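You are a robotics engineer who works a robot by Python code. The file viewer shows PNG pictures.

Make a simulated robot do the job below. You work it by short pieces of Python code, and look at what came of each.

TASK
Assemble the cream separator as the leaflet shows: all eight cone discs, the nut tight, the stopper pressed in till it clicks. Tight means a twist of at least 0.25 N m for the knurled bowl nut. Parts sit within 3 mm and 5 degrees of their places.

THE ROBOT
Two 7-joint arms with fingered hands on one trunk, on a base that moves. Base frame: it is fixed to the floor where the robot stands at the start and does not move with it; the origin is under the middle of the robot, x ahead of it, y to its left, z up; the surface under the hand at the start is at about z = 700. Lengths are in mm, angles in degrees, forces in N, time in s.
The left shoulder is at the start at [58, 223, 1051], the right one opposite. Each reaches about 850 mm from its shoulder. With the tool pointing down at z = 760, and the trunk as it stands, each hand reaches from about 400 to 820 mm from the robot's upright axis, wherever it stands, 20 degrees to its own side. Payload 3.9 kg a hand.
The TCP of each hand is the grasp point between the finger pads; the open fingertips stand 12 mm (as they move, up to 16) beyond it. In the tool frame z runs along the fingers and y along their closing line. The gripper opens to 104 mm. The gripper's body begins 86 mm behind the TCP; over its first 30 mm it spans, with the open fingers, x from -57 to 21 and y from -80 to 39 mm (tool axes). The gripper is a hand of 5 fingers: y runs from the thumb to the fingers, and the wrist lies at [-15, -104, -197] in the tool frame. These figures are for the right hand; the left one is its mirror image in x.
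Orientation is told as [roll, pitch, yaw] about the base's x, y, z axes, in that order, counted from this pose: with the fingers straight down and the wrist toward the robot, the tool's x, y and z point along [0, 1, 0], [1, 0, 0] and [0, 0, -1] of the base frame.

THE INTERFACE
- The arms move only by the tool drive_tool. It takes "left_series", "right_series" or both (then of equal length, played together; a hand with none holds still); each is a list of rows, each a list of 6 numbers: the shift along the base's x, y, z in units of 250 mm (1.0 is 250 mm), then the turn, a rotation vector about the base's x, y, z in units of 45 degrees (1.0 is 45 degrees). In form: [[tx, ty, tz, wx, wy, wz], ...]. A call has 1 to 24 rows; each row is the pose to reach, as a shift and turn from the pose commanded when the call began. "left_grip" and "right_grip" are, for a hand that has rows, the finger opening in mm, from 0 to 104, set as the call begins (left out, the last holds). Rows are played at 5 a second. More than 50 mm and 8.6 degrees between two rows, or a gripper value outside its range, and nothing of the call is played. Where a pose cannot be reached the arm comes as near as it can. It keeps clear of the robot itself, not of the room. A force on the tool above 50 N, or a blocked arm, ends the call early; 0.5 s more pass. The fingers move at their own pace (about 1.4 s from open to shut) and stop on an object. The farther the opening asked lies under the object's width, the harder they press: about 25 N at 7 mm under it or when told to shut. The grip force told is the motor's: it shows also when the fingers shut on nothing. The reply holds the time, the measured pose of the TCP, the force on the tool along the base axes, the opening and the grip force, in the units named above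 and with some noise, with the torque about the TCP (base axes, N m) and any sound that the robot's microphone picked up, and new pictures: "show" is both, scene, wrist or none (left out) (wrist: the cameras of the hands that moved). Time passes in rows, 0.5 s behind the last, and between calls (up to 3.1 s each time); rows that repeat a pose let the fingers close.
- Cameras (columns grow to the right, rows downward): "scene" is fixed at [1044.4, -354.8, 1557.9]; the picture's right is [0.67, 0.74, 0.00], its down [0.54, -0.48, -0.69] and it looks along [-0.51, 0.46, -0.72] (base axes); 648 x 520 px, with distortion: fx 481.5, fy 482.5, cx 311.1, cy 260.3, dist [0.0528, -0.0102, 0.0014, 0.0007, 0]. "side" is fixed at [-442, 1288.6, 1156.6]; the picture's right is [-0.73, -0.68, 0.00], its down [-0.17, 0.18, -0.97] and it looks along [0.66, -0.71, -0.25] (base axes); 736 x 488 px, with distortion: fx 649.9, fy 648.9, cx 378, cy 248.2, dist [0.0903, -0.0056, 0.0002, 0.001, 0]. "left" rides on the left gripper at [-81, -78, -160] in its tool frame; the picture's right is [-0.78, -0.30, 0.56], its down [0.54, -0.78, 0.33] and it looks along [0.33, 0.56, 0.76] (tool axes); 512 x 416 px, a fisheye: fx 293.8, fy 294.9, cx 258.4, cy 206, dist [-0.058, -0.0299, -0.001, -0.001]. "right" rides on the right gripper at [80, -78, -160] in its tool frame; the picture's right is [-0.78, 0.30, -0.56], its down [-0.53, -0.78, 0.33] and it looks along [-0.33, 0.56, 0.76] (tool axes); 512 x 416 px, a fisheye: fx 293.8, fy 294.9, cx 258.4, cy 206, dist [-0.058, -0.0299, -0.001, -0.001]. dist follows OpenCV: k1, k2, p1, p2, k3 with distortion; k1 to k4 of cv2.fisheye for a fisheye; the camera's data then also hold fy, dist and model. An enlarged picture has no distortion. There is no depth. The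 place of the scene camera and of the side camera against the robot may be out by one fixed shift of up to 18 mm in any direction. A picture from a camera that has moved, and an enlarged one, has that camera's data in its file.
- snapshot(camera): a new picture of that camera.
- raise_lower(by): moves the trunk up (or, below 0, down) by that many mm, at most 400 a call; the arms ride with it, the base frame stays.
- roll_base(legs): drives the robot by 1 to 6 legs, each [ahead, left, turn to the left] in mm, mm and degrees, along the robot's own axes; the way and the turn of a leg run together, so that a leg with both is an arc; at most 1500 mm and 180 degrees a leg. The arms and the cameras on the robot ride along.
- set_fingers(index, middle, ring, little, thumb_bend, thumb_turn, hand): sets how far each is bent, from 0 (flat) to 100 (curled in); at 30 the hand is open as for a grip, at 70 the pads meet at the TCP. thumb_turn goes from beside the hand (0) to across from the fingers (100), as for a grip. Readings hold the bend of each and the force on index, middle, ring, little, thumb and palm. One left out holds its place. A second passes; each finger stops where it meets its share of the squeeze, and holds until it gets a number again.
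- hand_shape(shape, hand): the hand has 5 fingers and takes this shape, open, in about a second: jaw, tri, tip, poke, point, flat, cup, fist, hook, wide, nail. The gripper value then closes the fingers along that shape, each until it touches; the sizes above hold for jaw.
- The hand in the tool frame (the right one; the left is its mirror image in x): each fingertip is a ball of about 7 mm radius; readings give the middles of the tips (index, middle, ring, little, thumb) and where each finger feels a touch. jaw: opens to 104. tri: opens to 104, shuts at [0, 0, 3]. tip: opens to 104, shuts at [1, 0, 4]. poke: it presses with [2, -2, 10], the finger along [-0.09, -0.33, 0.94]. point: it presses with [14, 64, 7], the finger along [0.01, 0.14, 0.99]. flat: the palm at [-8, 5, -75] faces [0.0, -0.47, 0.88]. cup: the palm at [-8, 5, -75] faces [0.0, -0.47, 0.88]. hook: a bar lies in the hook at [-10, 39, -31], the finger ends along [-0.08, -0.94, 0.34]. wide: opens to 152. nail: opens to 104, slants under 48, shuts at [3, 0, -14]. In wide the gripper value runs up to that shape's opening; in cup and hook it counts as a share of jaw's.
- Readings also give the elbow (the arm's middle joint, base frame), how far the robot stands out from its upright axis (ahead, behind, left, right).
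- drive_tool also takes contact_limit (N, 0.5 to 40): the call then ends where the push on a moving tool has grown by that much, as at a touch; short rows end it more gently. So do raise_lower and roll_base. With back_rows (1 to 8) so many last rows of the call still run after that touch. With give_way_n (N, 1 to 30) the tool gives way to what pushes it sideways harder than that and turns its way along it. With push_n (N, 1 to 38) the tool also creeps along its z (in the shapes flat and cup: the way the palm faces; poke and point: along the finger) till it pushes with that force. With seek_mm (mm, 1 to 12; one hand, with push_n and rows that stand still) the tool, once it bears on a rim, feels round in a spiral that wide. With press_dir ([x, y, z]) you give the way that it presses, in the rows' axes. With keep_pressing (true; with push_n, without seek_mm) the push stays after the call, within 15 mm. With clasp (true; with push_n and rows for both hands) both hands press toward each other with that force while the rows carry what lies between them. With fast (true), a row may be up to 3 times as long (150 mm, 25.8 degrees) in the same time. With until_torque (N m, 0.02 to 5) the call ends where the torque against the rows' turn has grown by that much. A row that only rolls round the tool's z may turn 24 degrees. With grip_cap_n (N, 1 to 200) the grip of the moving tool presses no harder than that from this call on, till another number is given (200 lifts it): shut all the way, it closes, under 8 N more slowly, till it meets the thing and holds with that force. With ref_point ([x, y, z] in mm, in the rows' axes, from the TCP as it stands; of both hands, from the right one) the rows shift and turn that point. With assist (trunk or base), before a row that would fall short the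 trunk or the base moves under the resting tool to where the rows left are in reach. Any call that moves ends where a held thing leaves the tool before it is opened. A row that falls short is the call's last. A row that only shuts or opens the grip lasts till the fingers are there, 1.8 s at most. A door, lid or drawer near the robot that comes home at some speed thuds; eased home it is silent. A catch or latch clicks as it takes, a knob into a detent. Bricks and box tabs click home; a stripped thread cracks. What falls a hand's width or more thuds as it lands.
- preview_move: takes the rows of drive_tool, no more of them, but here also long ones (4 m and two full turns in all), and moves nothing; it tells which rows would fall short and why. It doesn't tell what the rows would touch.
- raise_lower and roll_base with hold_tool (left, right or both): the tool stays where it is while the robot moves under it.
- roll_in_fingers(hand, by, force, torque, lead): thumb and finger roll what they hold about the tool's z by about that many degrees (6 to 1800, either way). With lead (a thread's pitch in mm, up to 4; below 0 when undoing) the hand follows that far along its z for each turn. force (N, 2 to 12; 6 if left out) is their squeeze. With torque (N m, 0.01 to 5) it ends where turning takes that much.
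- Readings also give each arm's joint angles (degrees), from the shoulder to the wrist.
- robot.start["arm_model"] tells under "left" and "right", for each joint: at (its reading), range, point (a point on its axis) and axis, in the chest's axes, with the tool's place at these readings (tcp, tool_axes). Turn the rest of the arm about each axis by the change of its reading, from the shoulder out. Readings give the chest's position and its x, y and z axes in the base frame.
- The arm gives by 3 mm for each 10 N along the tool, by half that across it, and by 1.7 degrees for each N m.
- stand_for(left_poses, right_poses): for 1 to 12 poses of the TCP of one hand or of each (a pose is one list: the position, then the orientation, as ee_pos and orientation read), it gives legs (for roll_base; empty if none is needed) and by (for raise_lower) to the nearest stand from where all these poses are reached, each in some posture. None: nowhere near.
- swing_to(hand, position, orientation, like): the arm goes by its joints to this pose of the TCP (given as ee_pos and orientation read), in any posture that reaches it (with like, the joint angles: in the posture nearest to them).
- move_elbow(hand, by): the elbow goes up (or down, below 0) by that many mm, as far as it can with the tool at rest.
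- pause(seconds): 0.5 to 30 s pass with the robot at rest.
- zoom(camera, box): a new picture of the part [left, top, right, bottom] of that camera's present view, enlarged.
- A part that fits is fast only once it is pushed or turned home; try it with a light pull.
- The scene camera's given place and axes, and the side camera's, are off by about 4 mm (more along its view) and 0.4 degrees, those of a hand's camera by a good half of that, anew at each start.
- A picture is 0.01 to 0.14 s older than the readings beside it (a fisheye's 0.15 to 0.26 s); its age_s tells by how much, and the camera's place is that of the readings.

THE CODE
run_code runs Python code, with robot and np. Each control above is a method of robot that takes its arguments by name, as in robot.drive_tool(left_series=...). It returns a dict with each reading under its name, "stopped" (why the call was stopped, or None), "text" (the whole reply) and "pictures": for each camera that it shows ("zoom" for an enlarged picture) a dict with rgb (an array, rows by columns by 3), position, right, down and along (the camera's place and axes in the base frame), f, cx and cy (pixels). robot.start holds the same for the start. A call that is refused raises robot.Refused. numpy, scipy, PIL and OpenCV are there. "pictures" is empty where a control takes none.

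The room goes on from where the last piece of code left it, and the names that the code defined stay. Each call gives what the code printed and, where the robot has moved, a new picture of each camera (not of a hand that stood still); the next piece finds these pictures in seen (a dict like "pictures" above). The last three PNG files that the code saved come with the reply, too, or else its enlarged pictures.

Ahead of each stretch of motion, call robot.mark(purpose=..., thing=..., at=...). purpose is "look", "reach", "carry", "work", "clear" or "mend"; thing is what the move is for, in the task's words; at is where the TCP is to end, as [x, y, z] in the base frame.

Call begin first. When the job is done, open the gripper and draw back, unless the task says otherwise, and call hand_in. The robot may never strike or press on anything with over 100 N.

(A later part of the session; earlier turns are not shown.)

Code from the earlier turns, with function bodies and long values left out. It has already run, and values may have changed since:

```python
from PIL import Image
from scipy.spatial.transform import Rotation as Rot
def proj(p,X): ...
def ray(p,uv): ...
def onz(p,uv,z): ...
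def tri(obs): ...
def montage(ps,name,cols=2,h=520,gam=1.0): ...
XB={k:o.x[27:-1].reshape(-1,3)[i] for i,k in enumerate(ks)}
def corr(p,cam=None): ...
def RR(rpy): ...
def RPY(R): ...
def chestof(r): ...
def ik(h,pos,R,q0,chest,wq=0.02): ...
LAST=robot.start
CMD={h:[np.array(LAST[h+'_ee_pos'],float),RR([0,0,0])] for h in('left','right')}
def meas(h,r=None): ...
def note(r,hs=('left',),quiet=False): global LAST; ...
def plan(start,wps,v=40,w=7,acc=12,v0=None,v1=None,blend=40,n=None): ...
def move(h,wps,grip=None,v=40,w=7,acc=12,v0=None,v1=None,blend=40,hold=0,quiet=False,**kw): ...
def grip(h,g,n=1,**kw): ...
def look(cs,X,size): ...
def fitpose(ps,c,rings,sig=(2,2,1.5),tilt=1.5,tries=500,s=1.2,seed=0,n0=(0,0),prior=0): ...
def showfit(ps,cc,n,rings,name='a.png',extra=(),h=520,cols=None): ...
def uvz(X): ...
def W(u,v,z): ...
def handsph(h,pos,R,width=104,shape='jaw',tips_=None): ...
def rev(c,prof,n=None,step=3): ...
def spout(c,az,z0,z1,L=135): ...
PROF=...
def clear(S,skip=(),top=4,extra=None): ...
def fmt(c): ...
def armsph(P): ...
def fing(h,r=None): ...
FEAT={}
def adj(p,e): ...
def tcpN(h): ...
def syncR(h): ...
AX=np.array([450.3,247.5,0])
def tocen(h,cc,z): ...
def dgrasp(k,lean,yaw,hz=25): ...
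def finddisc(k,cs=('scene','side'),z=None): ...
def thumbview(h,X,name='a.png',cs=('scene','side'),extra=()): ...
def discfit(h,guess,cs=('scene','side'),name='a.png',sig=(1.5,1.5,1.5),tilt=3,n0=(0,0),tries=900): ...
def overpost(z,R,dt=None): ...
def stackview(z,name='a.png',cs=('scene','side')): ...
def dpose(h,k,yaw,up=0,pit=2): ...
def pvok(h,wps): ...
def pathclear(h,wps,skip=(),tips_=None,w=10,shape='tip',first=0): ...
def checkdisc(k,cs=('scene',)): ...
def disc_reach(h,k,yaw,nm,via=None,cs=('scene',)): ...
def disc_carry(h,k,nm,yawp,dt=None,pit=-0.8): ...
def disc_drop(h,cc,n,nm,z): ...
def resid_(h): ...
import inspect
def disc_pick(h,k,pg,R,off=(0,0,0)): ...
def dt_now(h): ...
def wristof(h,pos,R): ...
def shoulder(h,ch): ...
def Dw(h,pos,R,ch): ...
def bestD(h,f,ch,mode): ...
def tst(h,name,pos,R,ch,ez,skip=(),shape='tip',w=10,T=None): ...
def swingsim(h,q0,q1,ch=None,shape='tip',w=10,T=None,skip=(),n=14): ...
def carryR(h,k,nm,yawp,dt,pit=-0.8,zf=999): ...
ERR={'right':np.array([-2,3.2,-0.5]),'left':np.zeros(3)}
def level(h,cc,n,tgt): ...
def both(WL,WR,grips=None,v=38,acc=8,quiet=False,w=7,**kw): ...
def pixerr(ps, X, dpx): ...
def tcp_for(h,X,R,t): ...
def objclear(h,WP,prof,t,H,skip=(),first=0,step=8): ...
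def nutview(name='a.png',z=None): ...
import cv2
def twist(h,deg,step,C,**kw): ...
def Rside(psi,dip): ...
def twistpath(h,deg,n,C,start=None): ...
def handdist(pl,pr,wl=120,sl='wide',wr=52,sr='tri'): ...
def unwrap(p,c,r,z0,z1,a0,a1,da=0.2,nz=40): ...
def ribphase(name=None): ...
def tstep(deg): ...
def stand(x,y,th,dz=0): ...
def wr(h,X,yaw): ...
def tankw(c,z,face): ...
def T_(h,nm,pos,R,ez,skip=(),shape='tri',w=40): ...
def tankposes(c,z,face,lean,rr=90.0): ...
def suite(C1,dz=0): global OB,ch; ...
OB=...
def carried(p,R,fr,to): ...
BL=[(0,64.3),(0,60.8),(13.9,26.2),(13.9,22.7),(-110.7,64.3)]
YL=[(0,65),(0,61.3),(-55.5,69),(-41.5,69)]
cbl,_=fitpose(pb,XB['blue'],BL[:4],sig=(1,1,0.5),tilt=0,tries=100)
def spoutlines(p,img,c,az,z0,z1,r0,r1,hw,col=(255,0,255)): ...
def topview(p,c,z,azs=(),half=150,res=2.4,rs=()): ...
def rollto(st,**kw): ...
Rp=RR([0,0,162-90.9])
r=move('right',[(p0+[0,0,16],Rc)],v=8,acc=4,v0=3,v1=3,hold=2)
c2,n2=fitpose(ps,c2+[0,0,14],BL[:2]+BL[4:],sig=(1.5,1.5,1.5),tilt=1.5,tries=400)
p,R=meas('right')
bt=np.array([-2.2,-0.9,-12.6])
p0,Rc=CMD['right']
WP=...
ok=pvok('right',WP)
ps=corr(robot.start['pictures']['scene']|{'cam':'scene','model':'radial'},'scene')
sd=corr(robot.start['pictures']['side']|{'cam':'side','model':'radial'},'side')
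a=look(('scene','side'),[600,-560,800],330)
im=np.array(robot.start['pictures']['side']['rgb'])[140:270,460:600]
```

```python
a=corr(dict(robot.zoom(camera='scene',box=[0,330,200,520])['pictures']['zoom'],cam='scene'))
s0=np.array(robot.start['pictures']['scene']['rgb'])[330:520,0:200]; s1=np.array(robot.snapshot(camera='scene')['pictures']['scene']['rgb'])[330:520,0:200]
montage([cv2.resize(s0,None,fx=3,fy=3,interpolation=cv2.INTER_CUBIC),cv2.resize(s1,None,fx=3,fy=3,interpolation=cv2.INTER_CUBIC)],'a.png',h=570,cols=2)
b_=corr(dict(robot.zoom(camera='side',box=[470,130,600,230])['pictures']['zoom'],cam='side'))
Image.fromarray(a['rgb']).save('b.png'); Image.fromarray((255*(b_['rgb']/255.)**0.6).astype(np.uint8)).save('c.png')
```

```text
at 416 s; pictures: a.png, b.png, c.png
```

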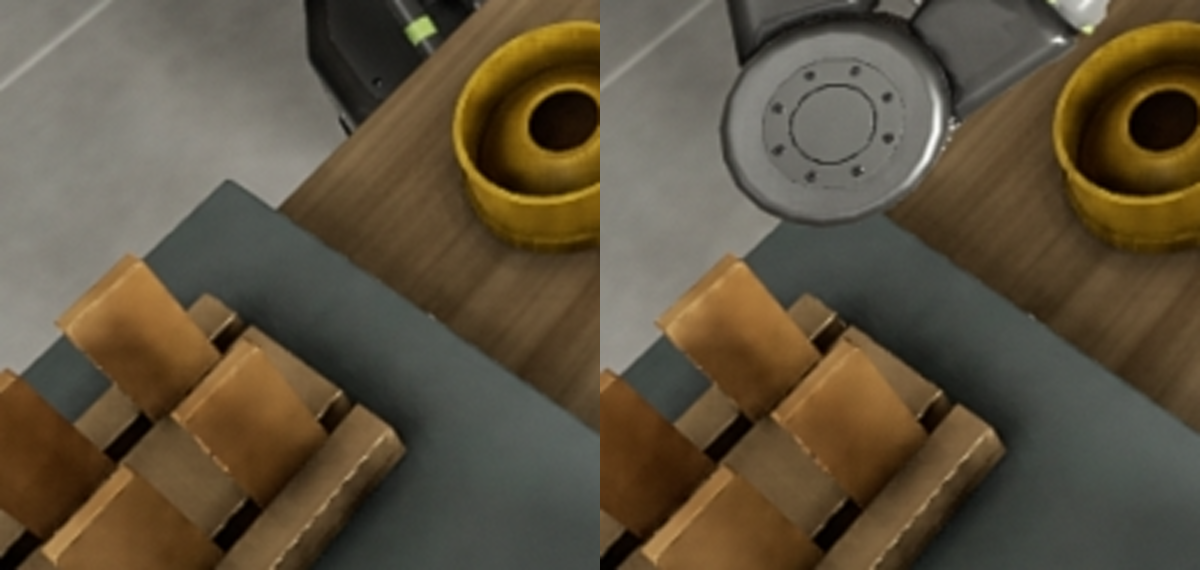

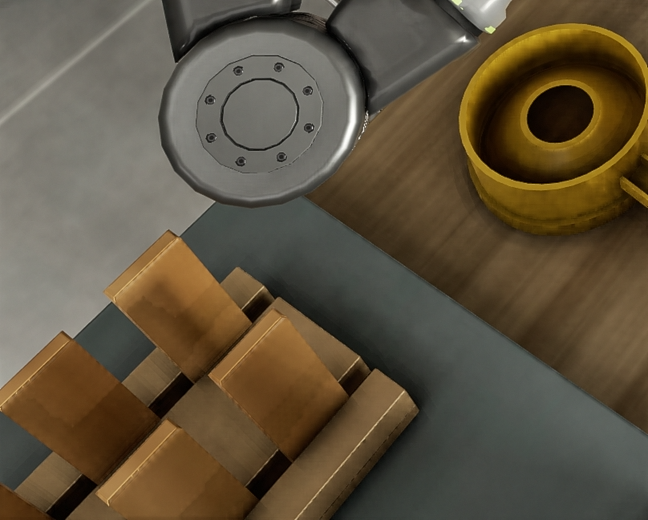

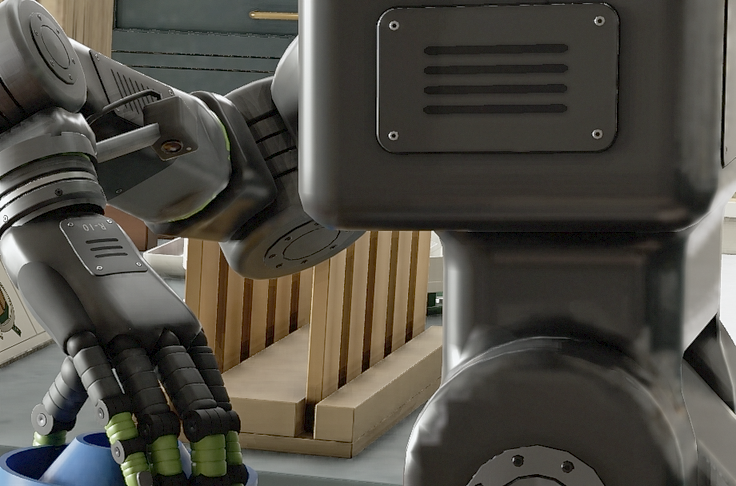

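```python
for px in[(172,231),(107,291),(277,309),(210,375),(64,331),(168,420)]: print(px,onz(a,px,912).round(),uvz(onz(a,px,912)).round())
OB['rack']=np.array([W(u,v,z) for u in np.arange(395,505,8) for v in np.arange(-545,-800,-10) for z in(915,)]+[W(u,-545,z) for u in np.arange(395,505,8) for z in np.arange(780,915,8)])
OB0=dict(OB)
r=note(robot.move_elbow(hand='right',by=110),quiet=True); print(r['stopped'],r['right_elbow'],r['right_joint angles'],r['right_ee_pos'],r['right_finger forces'])
def armpath(h,WP,skip=(),n=14):
    q=np.array(LAST[h+'_joint angles']); out=[]
    for p,R in plan(CMD[h],WP,n=n):
        q,e,_,P=ik(h,p,R,q,chestof(LAST)); c=clear(armsph(P),skip,1)[0]; out.append((P[3].round().astype(int).tolist(),c[0],int(c[1]),int(q[5])))
    return out
print(armpath('right',WP)); print(pvok('right',WP))
```

```text
(172, 231) [ 551. -405.  912.] [ 412. -546.  912.]
(107, 291) [ 561. -441.  912.] [ 411. -584.  912.]
(277, 309) [ 626. -382.  912.] [ 490. -546.  912.]
(210, 375) [ 636. -420.  912.] [ 488. -585.  912.]
(64, 331) [ 568. -464.  912.] [ 410. -608.  912.]
(168, 420) [ 643. -443.  912.] [ 488. -609.  912.]
None [604.4, -341.3, 1045.3] [71.6, 38.6, -95.8, 126.8, 97.1, -65.2, -63.0] [425.6, -26.7, 811.5] [11.9, 5.0, 3.5, 0.0, 20.1, 0.0]
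[([606, -339, 1054], 'rack', 74, -65), ([611, -343, 1074], 'rack', 92, -66), ([617, -340, 1098], 'rack', 115, -65), ([622, -333, 1121], 'rack', 139, -63), ([625, -324, 1148], 'rack', 167, -62), ([627, -312, 1177], 'rack', 198, -61), ([627, -292, 1207], 'rack', 232, -61), ([625, -261, 1234], 'rack', 268, -61), ([618, -220, 1259], 'rack', 295, -61), ([604, -170, 1278], 'stack', 297, -63), ([584, -121, 1288], 'stack', 275, -65), ([592, -112, 1263], 'stack', 223, -62), ([597, -106, 1243], 'stack', 187, -60), ([598, -103, 1234], 'stack', 173, -59)]
True
at 417 s; pictures: scene, side
```

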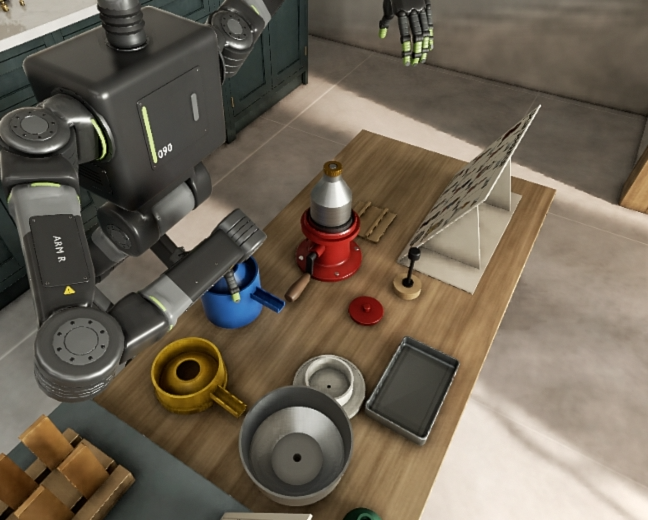

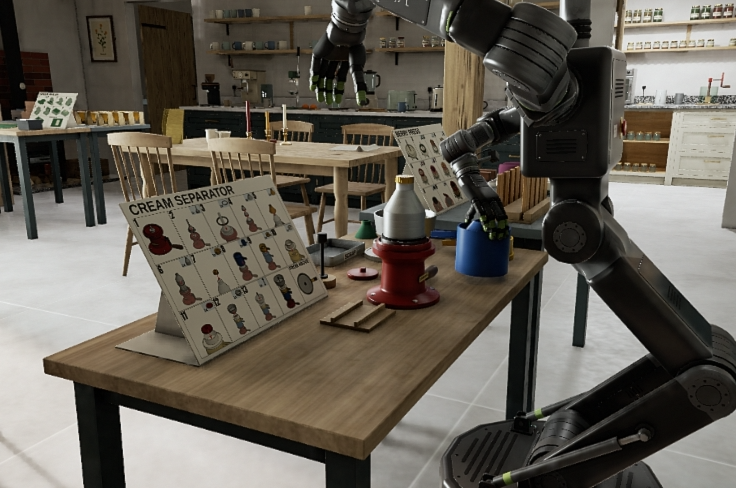

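```python
r=move('right',WP,v=32,w=6,acc=6); fing('right')
ps=look(('scene','side'),[AX[0],AX[1],935],230); cc,n=fitpose(ps,[AX[0],AX[1],985],BL[:2]+BL[4:]*2,sig=(2,2,1.5),tilt=1.5,tries=700); showfit(ps,cc,n,BL,'a.png',cols=2,h=620)
p,R=meas('right'); print('in tool',R.T@(cc-p-ERR['right']),cc[:2]-AX[:2],(cc-n*110.7)[:2]-AX[:2])
```

```text
t=422.3 stopped=None
 right pos [451.9, 245.6, 972.4] rpy [-0.3, -0.1, 71.0] (cmd [451.9 246.  972.7] [ 0.   0.  71.1]) F [-0.2, 0.3, -2.1] T [-0.02, 0.01, -0.01] w 122.3 gf 14.7
   ff [12.7, 6.2, 4.8, 0.0, 23.7, 0.0] q [102.4, -2.1, -92.6, 110.6, 63.3, -66.9, 67.5] elbow [607.7, -104.8, 1198.5]
 chest [204.5, -29.5, 1149.8] ["right joints allow a turn about the tool's z of: [70.0, -130.0]"]
 tips [[6.8, 69.0, -2.8], [-10.8, 67.4, -1.1], [-26.4, 63.0, -1.9], [-43.1, 60.4, -21.9], [1.0, -69.6, -4.4]] 
 touch [[7.0, 63.4, -11.8], [-12.5, 64.4, -1.3], [-25.4, 58.6, -5.1], None, [0.5, -63.8, -11.9]] ff [12.7, 6.2, 4.8, 0.0, 23.7, 0.0] bend [24.0, 25.0, 27.0, 27.0, 0.0, 97.0]
fit [450.96, 245.71, 983.72] tilt [-1.57, 0.71] score 3.20
in tool [ -3.4  -2.  -11.6] [ 0.7 -1.8] [ 3.7 -3.2]
at 422 s; pictures: scene, right, side, a.png
```

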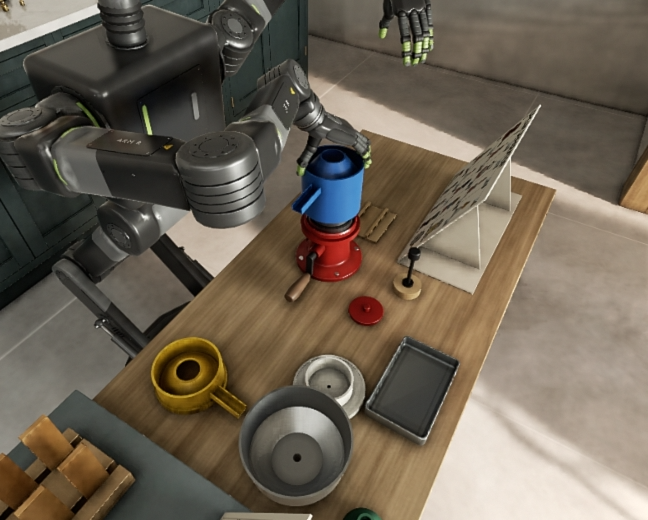

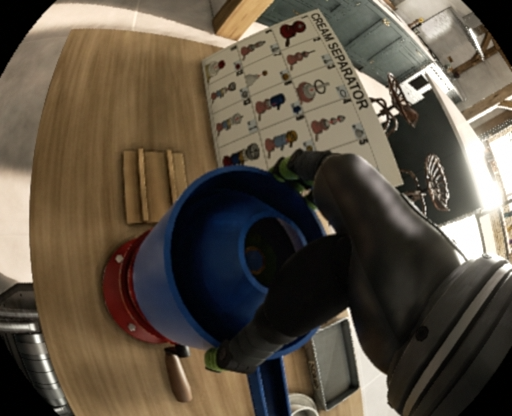

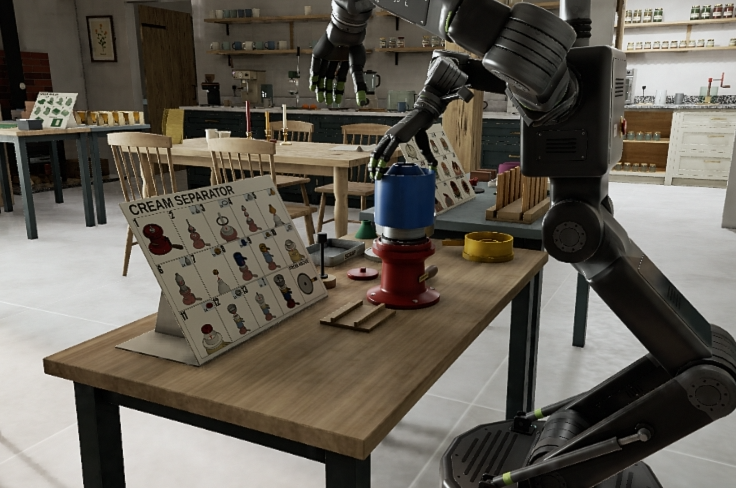

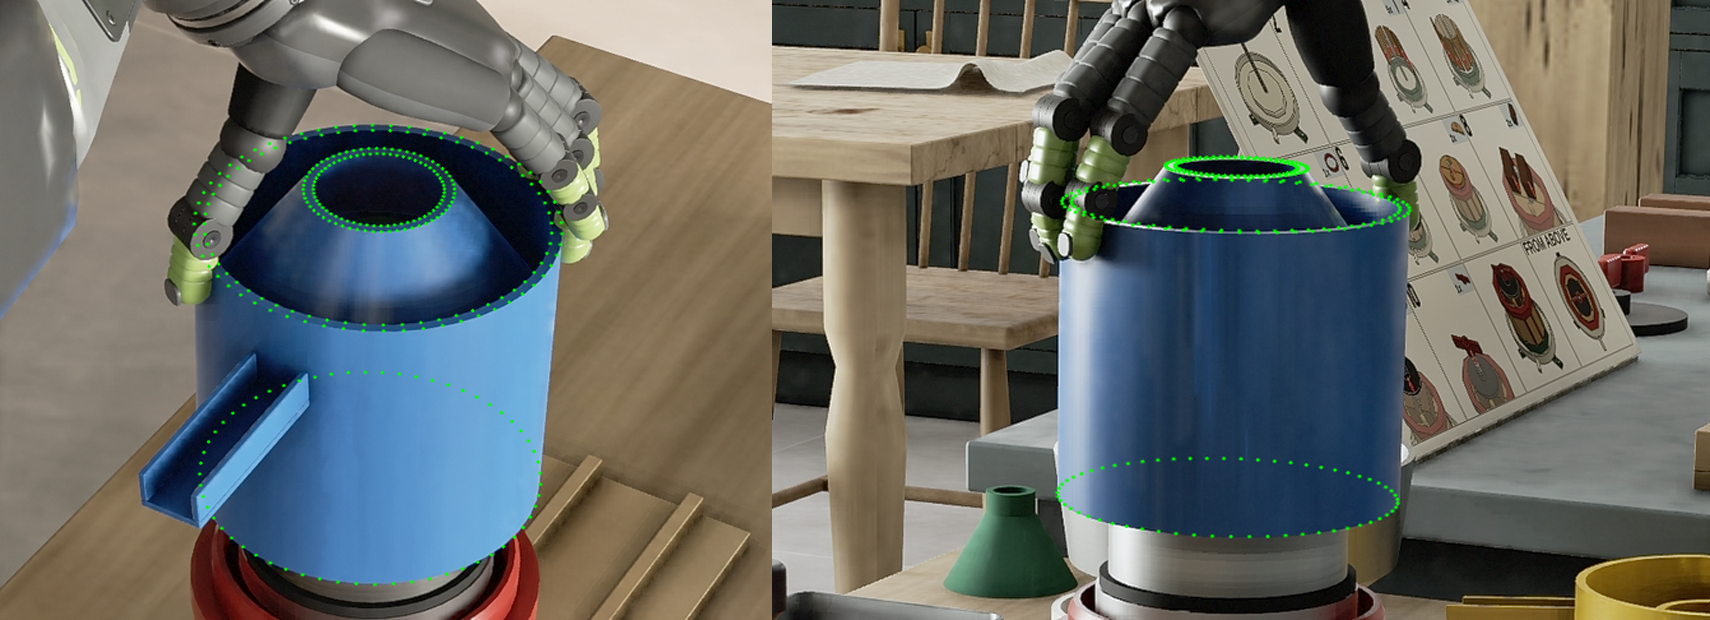

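```python
def oncyl(p,uv,c,n,r):
    d=ray(p,uv); o=np.array(p['position'])-c; dp=d-n*(d@n); op=o-n*(o@n)
    A,B,C=dp@dp,2*dp@op,op@op-r*r; t=(-B-np.sqrt(B*B-4*A*C))/(2*A); return o+d*t
def spoutaz(p,hh,c,n,roots,tipsx,r=64.3):
    sc=p['rgb'].shape[0]/hh; X=[oncyl(p,np.array(u)*sc,c,n,r) for u in roots]; m=np.mean(X,0); hgt=m@n; m=m-n*hgt
    print('root az %.1f h %.1f width %.1f dh %.1f'%(np.degrees(np.arctan2(m[1],m[0])),hgt,np.linalg.norm(X[0]-X[1]),(X[0]-X[1])@n))
    for dz in(-6,-8,-10):
        Y=[]
        for u in tipsx:
            d=ray(p,np.array(u)*sc); o=np.array(p['position'])-c; Y.append(o+d*((hgt+dz-o@n)/(d@n)))
        y=np.mean(Y,0); y=y-n*(y@n); print('  tip dz',dz,'az %.1f r %.1f'%(np.degrees(np.arctan2(y[1],y[0])),np.linalg.norm(y)))
spoutaz(ps[0],620,cc,n,[(253,356),(305,375)],[(143,474),(196,497)])
pc=look(('scene',),[480,150,780],170)[0]
montage([topview(pc,AX,785,[-73.3],half=190,res=2)],'a.png',h=760,cols=1)
```

```text
root az -75.2 h -22.3 width 21.2 dh -0.4
  tip dz -6 az -74.6 r 131.8
  tip dz -8 az -75.3 r 129.8
  tip dz -10 az -75.9 r 127.7
at 422 s; pictures: a.png
```

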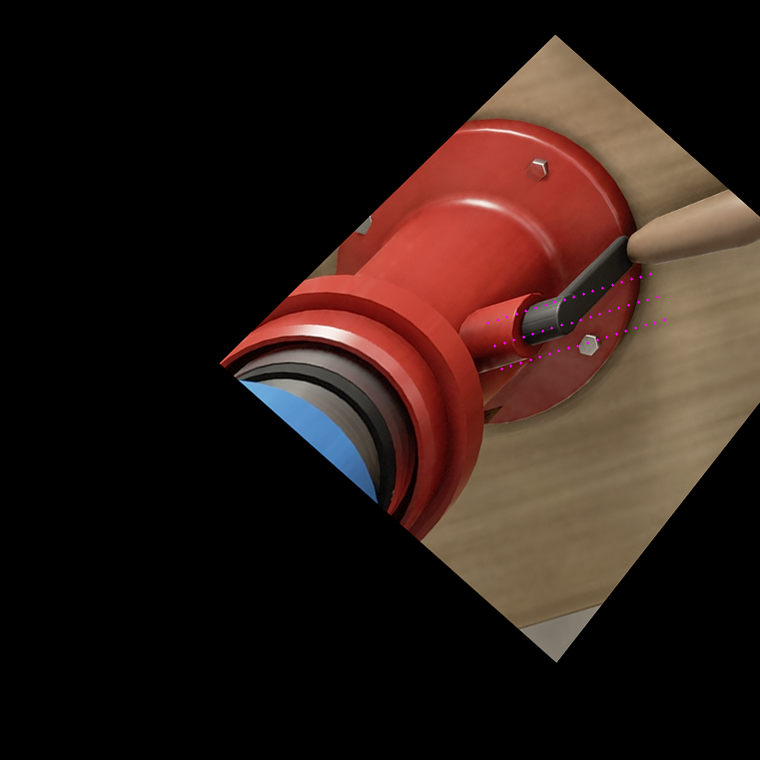

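```python
def level2(h,cc,n,tgt,dyaw=0):
    p,Rm=meas(h); p0,Rc=CMD[h]; p=p0+ERR[h]*0  # the commanded pose is the steadier reference
    ax=np.cross(n,[0,0,1]); s=np.linalg.norm(ax); Q=Rot.from_euler('z',dyaw,degrees=True).as_matrix()@Rot.from_rotvec(ax/max(s,1e-9)*np.arcsin(s)).as_matrix()
    return np.array(tgt,float)+Q@(p0+ERR[h]-cc)-ERR[h],Q@Rc
p1,R1=level2('right',cc,n,[AX[0],AX[1],953],1.9); print(p1,RPY(R1))
r=move('right',[(p1,R1)],v=10,acc=4,v1=3,quiet=True)
ps=look(('scene','side'),[AX[0],AX[1],895],230); cc,n=fitpose(ps,[AX[0],AX[1],953],BL[:2]+BL[4:]*2,sig=(1,1,1),tilt=0.7,tries=400)
bot=cc-n*110.7; print(cc[:2]-AX[:2],bot[:2]-AX[:2])
assert np.linalg.norm(bot[:2]-AX[:2])<2.5
d=np.r_[AX[:2]-bot[:2],0]; p0=CMD['right'][0]
r=move('right',[(p0+d+[0,0,-5],None,1.5),(p0+d+[0,0,928.0-cc[2]],None)],v=4,acc=3,v0=3,v1=2,contact_limit=5); fing('right')
ps=look(('scene','side'),[AX[0],AX[1],875],230); cc,n=fitpose(ps,[AX[0],AX[1],meas('right')[0][2]+11.6],BL[:4],sig=(1,1,1.5),tilt=0.7,tries=400); showfit(ps,cc,n,BL,'a.png',cols=2,h=620)
```

```text
[450.8 247.8 942.1] [ 1.7 -0.2 73. ]
fit [448.74, 248.0, 952.42] tilt [0.28, 0.41] score 3.20
[-1.6  0.5] [-2.1 -0.3]
t=426.0 stopped=stopped in row 7 (right hand): the force on the tool changed by as much as was asked; the commanded pose now lies on the row's line, as far along as the tool got
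 right pos [451.4, 247.8, 919.1] rpy [1.6, -0.2, 73.1] (cmd [451.4 247.8 919.1] [ 1.6 -0.2 73.1]) F [0.2, 0.3, -0.8] T [0.14, -0.03, -0.01] w 122.4 gf 14.8
   ff [13.8, 5.9, 4.8, 0.1, 24.3, 0.0] q [93.0, -1.4, -95.3, 109.7, 55.2, -64.8, 64.9] elbow [615.3, -111.2, 1143.2]
 chest [204.7, -30.1, 1149.0] ["right joints allow a turn about the tool's z of: [70.0, -130.0]", "stopped in row 7 (right hand): the force on the tool changed by as much as was asked; the commanded pose now lies on the row's line, as far along as the tool got"]
 tips [[5.2, 69.0, -3.4], [-10.8, 67.4, -1.1], [-26.4, 63.0, -1.9], [-43.1, 60.4, -21.9], [1.0, -69.6, -4.4]] 
 touch [[7.0, 63.3, -11.7], [-10.6, 64.0, -1.0], [-26.2, 58.4, -4.6], None, [2.6, -64.1, -11.5]] ff [13.8, 5.9, 4.8, 0.1, 24.3, 0.0] bend [24.0, 25.0, 27.0, 27.0, 0.0, 97.0]
fit [451.12, 249.38, 930.72] tilt [0.04, 0.2] score 3.40
at 426 s; pictures: scene, right, side, a.png
```

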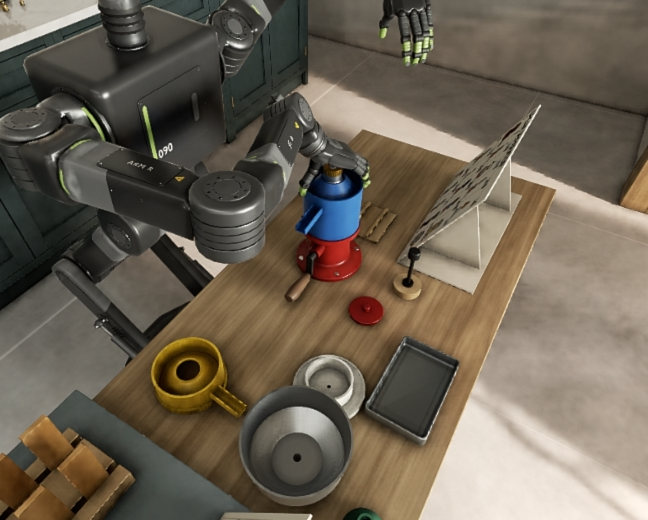

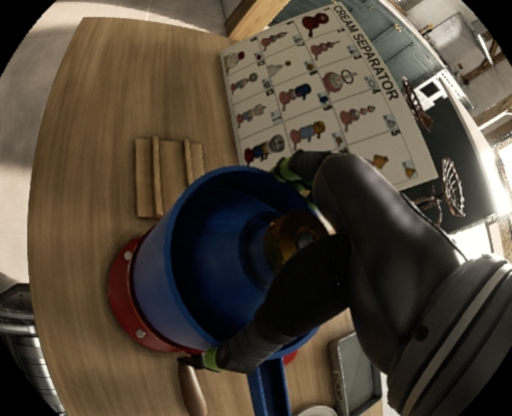

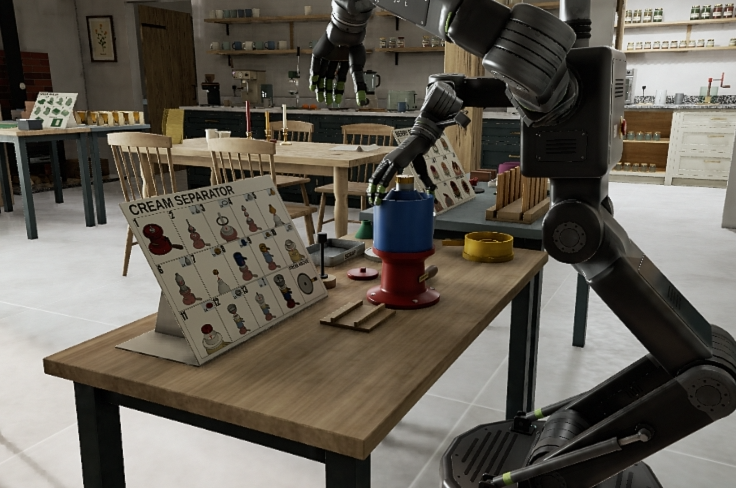

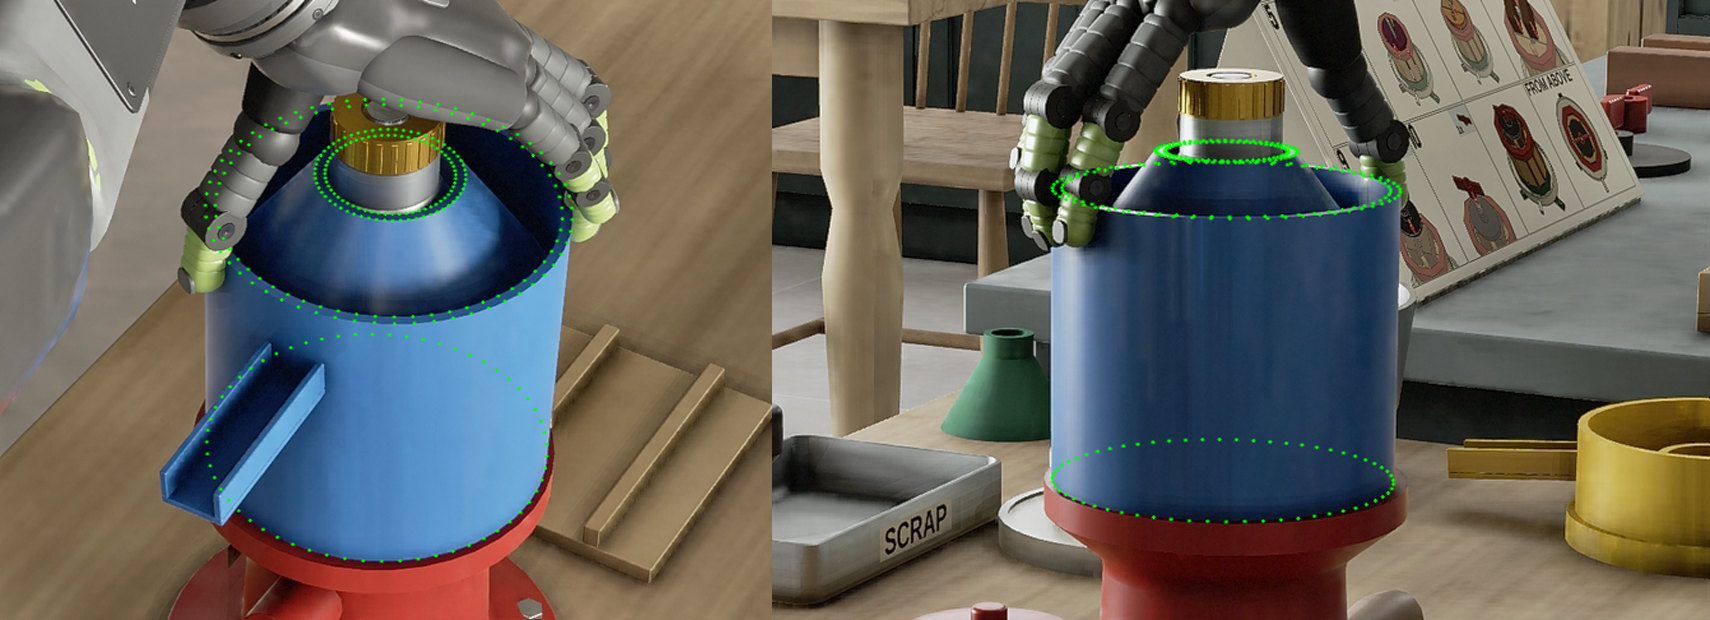

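```python
spoutaz(ps[0],620,cc,n,[(268,344),(322,363)],[(162,472),(217,493)])
hs=fitpose(ps,[AX[0],AX[1],819.8],[(0,69),(-11.5,69)],sig=(1,1,0.5),tilt=0,tries=100)[0]
d=np.r_[(AX[:2]-cc[:2])*0.95,0]; p0=CMD['right'][0]
r=move('right',[(p0+d,None)],v=2,acc=2,v0=2,v1=1,quiet=True); print(r['right_force'])
ps=look(('scene','side'),[AX[0],AX[1],875],230); cc,n=fitpose(ps,[AX[0],AX[1],930.6],BL[:4],sig=(1,1,0.5),tilt=0.5,tries=300)
```

```text
root az -73.2 h -21.9 width 21.6 dh -1.1
  tip dz -6 az -73.0 r 132.3
  tip dz -8 az -73.5 r 130.5
  tip dz -10 az -74.0 r 128.7
fit [449.91, 247.94, 820.18] tilt [0.0, 0.0] score 2.21
[0.7, 0.8, -0.9]
fit [450.97, 247.42, 930.64] tilt [-0.01, 0.12] score 3.35
at 427 s; pictures: scene, side, 893_zoom.png, 894_zoom.png
```

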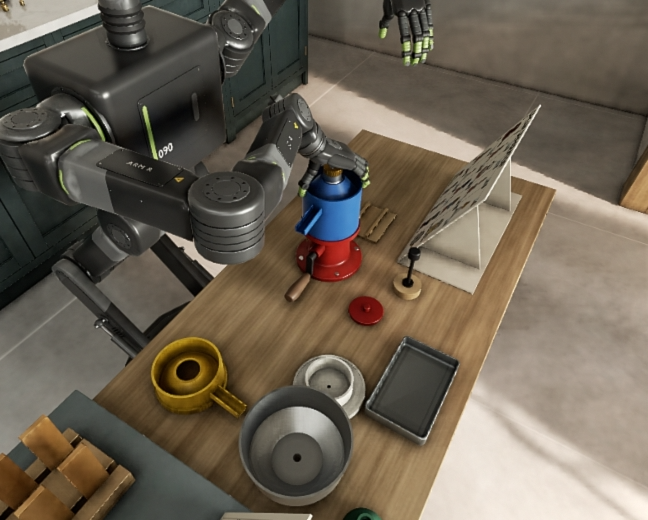

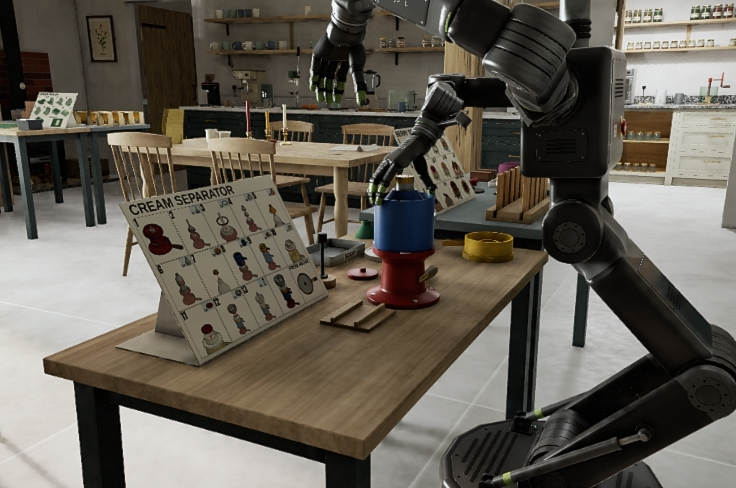

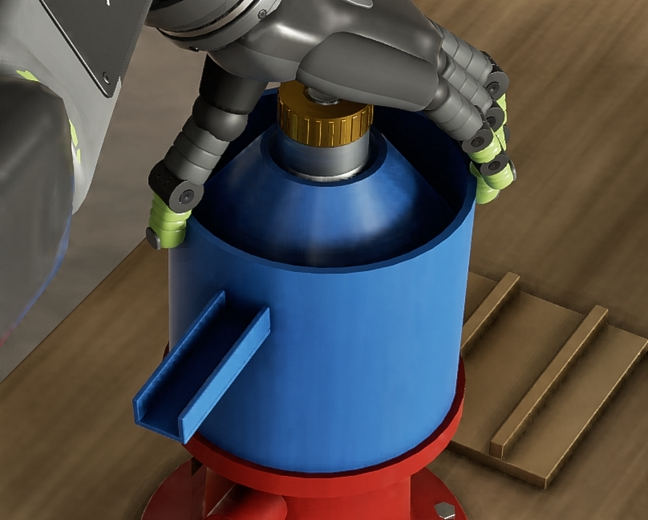

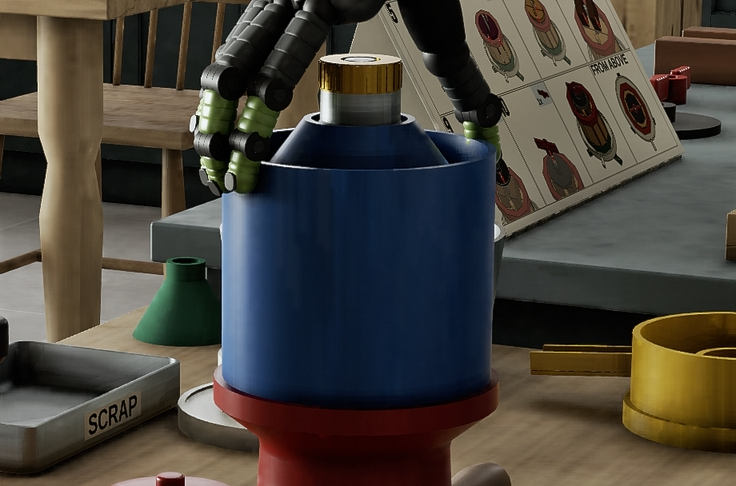

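```python
OB['stack']=rev([AX[0],AX[1],820],[(69,-11),(69,0),(64.3,0),(64.3,110.7),(26,124.6),(19.6,125),(19.6,153),(0,153)])
OB['spouts']=spout(AX,-73.3,888,909,133)
py=look(('scene','side'),XB['yellow']+[20,8,-25],210); cyl,_=fitpose(py,[516.8,-188.5,756.3],YL[:2],sig=(1,1,0.7),tilt=0,tries=150); showfit(py,cyl,np.array([0,0,1.]),YL,'a.png',cols=2,h=620)
for yw in(135,150):
    Rg=RR([0,0,yw]); pgY=tcp_for('right',cyl,Rg,np.array([-3,-1.0,-12.5])); p0,Rc=CMD['right']
    WP=[(p0+[0,0,70],Rc,35),(np.array([510,-60,960]),RR([0,0,(yw+73)/2+15]),100),(pgY+[0,0,70],Rg,35),(pgY+[0,0,22],Rg)]
    print(yw,pathclear('right',WP,['yellow'],None,w=150,shape='wide',first=3),pvok('right',WP+[(pgY,Rg)]),fmt(clear(handsph('right',pgY+ERR['right'],Rg,150,'wide'),['yellow'],3)))
    print(armpath('right',WP+[(pgY,Rg)],n=12))
```

```text
fit [516.87, -187.82, 756.35] tilt [0.0, 0.0] score 4.89
135 (13.7, 'stack', 10) True table:49 yspout:56 rack:76
[([613, -109, 1154], 'stack', 143, -65), ([617, -124, 1179], 'stack', 188, -67), ([634, -190, 1173], 'stack', 220, -62), ([636, -261, 1163], 'rack', 202, -58), ([622, -333, 1151], 'rack', 168, -56), ([594, -398, 1137], 'rack', 150, -57), ([556, -449, 1126], 'rack', 138, -59), ([521, -483, 1119], 'rack', 134, -61), ([495, -503, 1115], 'rack', 132, -61), ([481, -511, 1110], 'rack', 97, -60), ([490, -503, 1094], 'rack', 65, -55), ([494, -498, 1087], 'rack', 54, -53)]
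150 (13.2, 'stack', 10) True yspout:41 table:49 rack:70
[([613, -109, 1154], 'stack', 143, -65), ([617, -124, 1179], 'stack', 188, -67), ([634, -192, 1172], 'stack', 220, -62), ([636, -263, 1160], 'rack', 198, -57), ([623, -332, 1145], 'rack', 162, -56), ([596, -392, 1130], 'rack', 143, -59), ([564, -439, 1119], 'rack', 131, -64), ([535, -470, 1111], 'rack', 124, -67), ([513, -488, 1105], 'rack', 122, -69), ([501, -496, 1098], 'rack', 99, -70), ([507, -488, 1082], 'rack', 69, -66), ([510, -483, 1074], 'rack', 58, -64)]
at 427 s; pictures: scene, side, a.png
```

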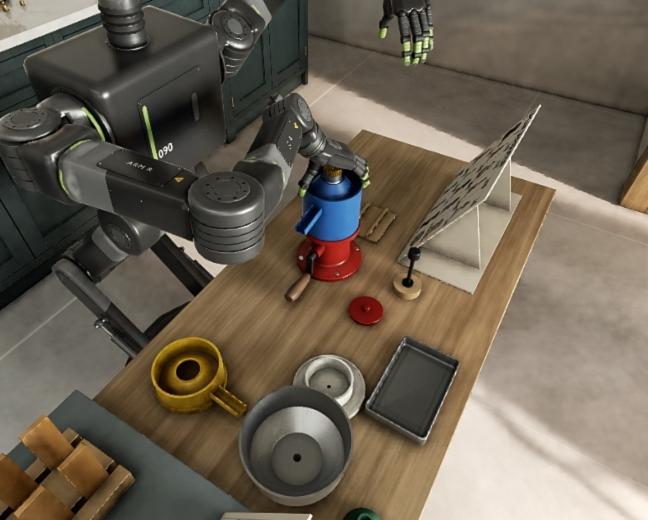

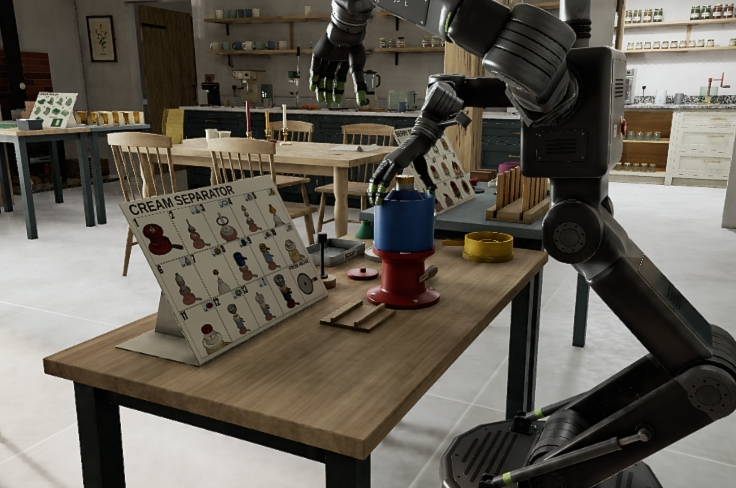

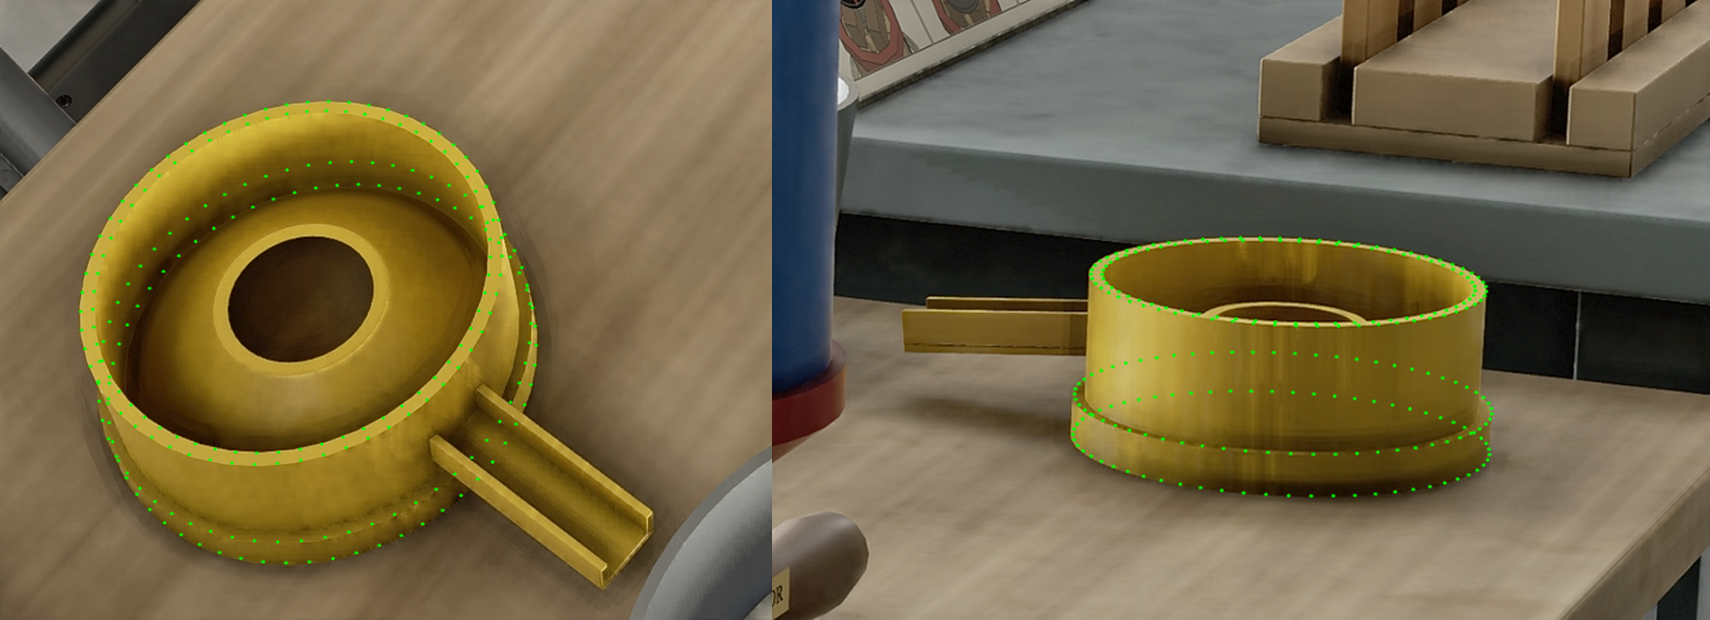

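```python
spoutaz(py[0],620,cyl,np.array([0,0,1.]),[(433,438),(480,387)],[(603,568),(651,514)],r=65)
print(LAST['right_elbow'])
XB['yellow']=cyl; Rg=RR([0,0,148]); pgY=tcp_for('right',cyl,Rg,np.array([-3,-1.0,-12.5])); p0,Rc=CMD['right']
robot.mark(purpose='clear',thing='blue cover',at=[float(x) for x in p0+[0,0,75]])
r=grip('right',150,1,quiet=True); print(r['right_grip_width'],r['right_finger forces'])
WP=[(p0+[0,0,80],Rc,30),(np.array([505,-40,985]),RR([0,0,122]),90),(pgY+[0,0,120],Rg)]
print(pathclear('right',WP,['yellow'],None,w=150,shape='wide',first=3)); assert pvok('right',WP)
robot.mark(purpose='reach',thing='yellow cover',at=[float(x) for x in pgY])
r=move('right',WP,v=38,acc=8)
print(armpath('right',[(pgY,Rg)],n=5))
ps=look(('scene','side'),[AX[0],AX[1],890],230); cc,n=fitpose(ps,[AX[0],AX[1],930.6],BL[:4],sig=(1,1,0.5),tilt=0.5,tries=300); CBL=cc; showfit(ps,cc,n,BL,'a.png',cols=2,h=520)
```

```text
root az 14.1 h -22.0 width 21.5 dh 0.7
  tip dz -6 az 13.5 r 132.8
  tip dz -8 az 13.8 r 132.0
  tip dz -10 az 14.1 r 131.2
[613.5, -111.4, 1143.2]
149.6 [0.0, 0.1, 0.0, 0.1, 0.1, 0.0]
(27.6, 'stack', 11)
t=433.1 stopped=None
 right pos [518.1, -193.3, 865.3] rpy [0.0, 0.0, 147.9] (cmd [ 517.8 -192.9  864.2] [  0.   0. 148.]) F [0.5, -0.8, -0.1] T [-0.02, 0.01, -0.01] w 149.7 gf 0.1
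   ff [0.0, 0.0, 0.0, 0.0, 0.1, 0.0] q [70.4, 76.7, -82.8, 127.1, 114.1, -76.6, -86.9] elbow [486.4, -508.3, 1115.3]
 chest [203.9, -32.9, 1150.9] ["right joints allow a turn about the tool's z of: [60.0, -130.0]"]
[([491, -506, 1108], 'rack', 124, -74), ([495, -502, 1099], 'rack', 105, -71), ([500, -496, 1085], 'rack', 79, -67), ([504, -490, 1075], 'rack', 62, -65), ([505, -487, 1070], 'rack', 55, -64)]
fit [451.1, 247.68, 930.48] tilt [-0.06, 0.07] score 4.30
at 433 s; pictures: scene, right, side, a.png
```

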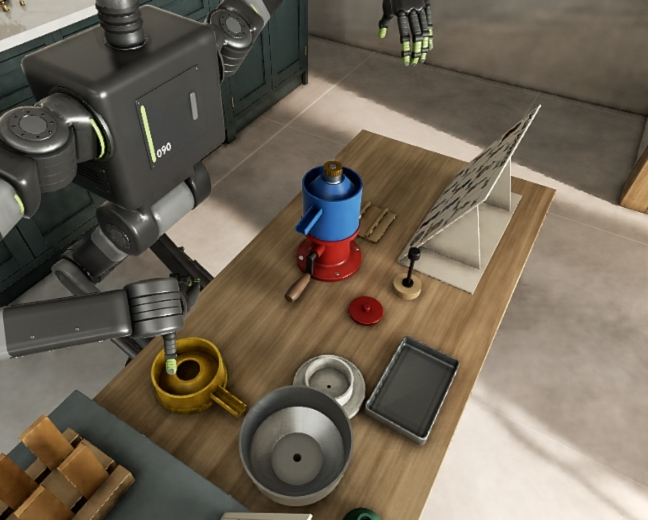

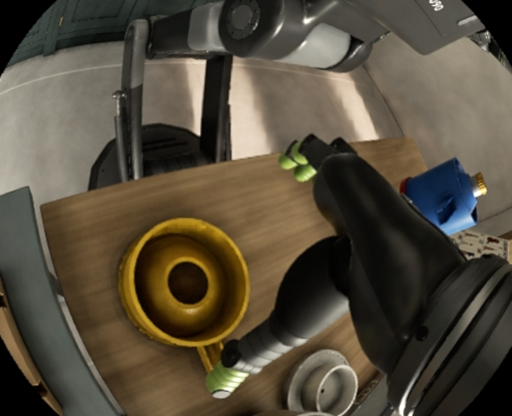

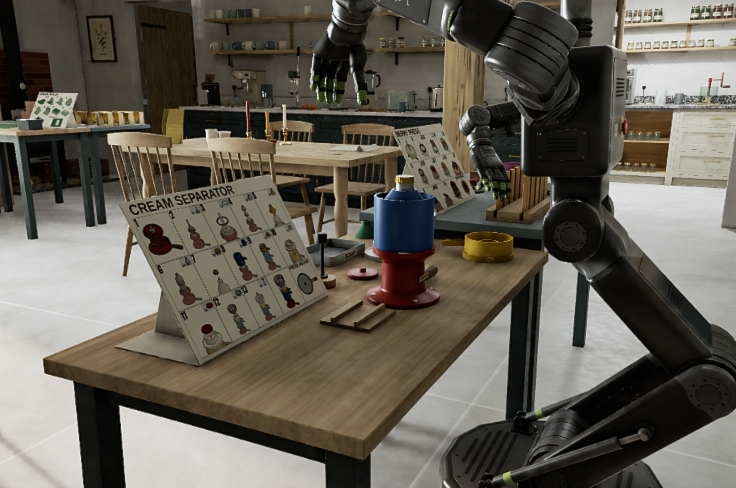

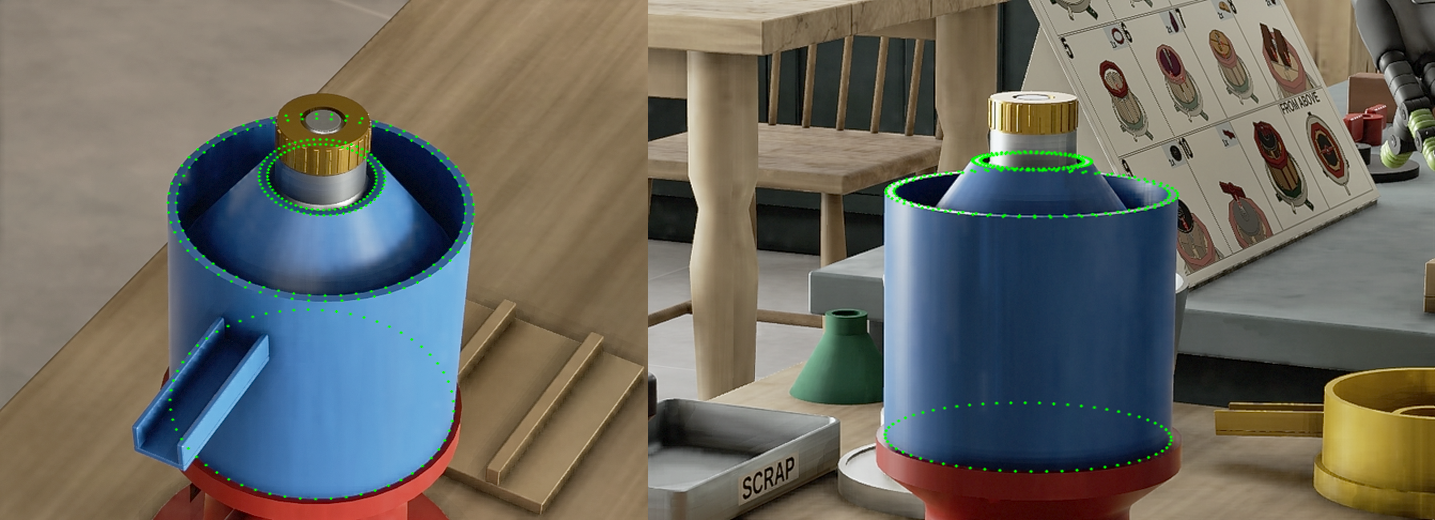

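```python
r=move('right',[(pgY+[0,0,45],Rg)],v=20,acc=7,v1=8,quiet=True); print(r['right_elbow'],r['right_joint angles'])
ap=armpath('right',[(pgY,Rg)],n=3); print(ap)
assert ap[-1][2]>35
d=-(meas('right')[0]-CMD['right'][0])*0.5
r=move('right',[(pgY+d,Rg)],v=12,acc=4,v0=6,v1=2,quiet=True); assert not r['stopped']; print(r['right_elbow'])
r=grip('right',0,8,grip_cap_n=14); fing('right')
ps=look(('scene','side'),cyl-[0,0,15],190); c2,n2=fitpose(ps,cyl,YL[:2],sig=(1.5,1.5,0.5),tilt=0.5,tries=200); showfit(ps,c2,n2,YL[:2],'a.png',cols=2,h=620)
p,R=meas('right'); print('in tool',R.T@(c2-p-ERR['right']))
```

```text
[497.1, -497.4, 1094.3] [65.0, 72.8, -90.5, 121.3, 107.1, -68.1, -92.3]
[([502, -494, 1086], 'rack', 76, -66), ([506, -489, 1078], 'rack', 62, -64), ([507, -487, 1073], 'rack', 56, -63)]
[506.1, -486.4, 1070.9]
t=439.7 stopped=None
 right pos [516.6, -193.2, 744.4] rpy [0.1, 0.4, 148.0] (cmd [ 518.6 -193.7  743.3] [  0.   0. 148.]) F [-1.6, 1.1, 3.0] T [-0.08, -0.21, 0.0] w 124.9 gf 14.3
   ff [10.7, 6.4, 3.6, 0.0, 19.3, 0.0] q [60.1, 69.5, -92.3, 116.4, 103.6, -63.7, -95.3] elbow [506.1, -486.4, 1070.9]
 chest [204.0, -32.0, 1150.3] ["right joints allow a turn about the tool's z of: [60.0, -160.0]"]
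 tips [[7.0, 67.4, -1.7], [-10.9, 65.4, 0.7], [-27.0, 61.5, -0.7], [-43.2, 57.7, -19.4], [0.6, -74.7, -8.0]] 
 touch [[6.5, 61.0, -10.5], [-10.3, 61.0, 1.0], [-25.6, 57.2, -3.0], None, [0.0, -68.3, -10.4]] ff [10.7, 6.4, 3.6, 0.0, 19.3, 0.0] bend [26.0, 27.0, 28.0, 29.0, 0.0, 100.0]
fit [518.15, -188.33, 756.49] tilt [0.02, -0.13] score 3.02
in tool [ -4.1  -3.3 -12.4]
at 440 s; pictures: scene, right, side, a.png
```

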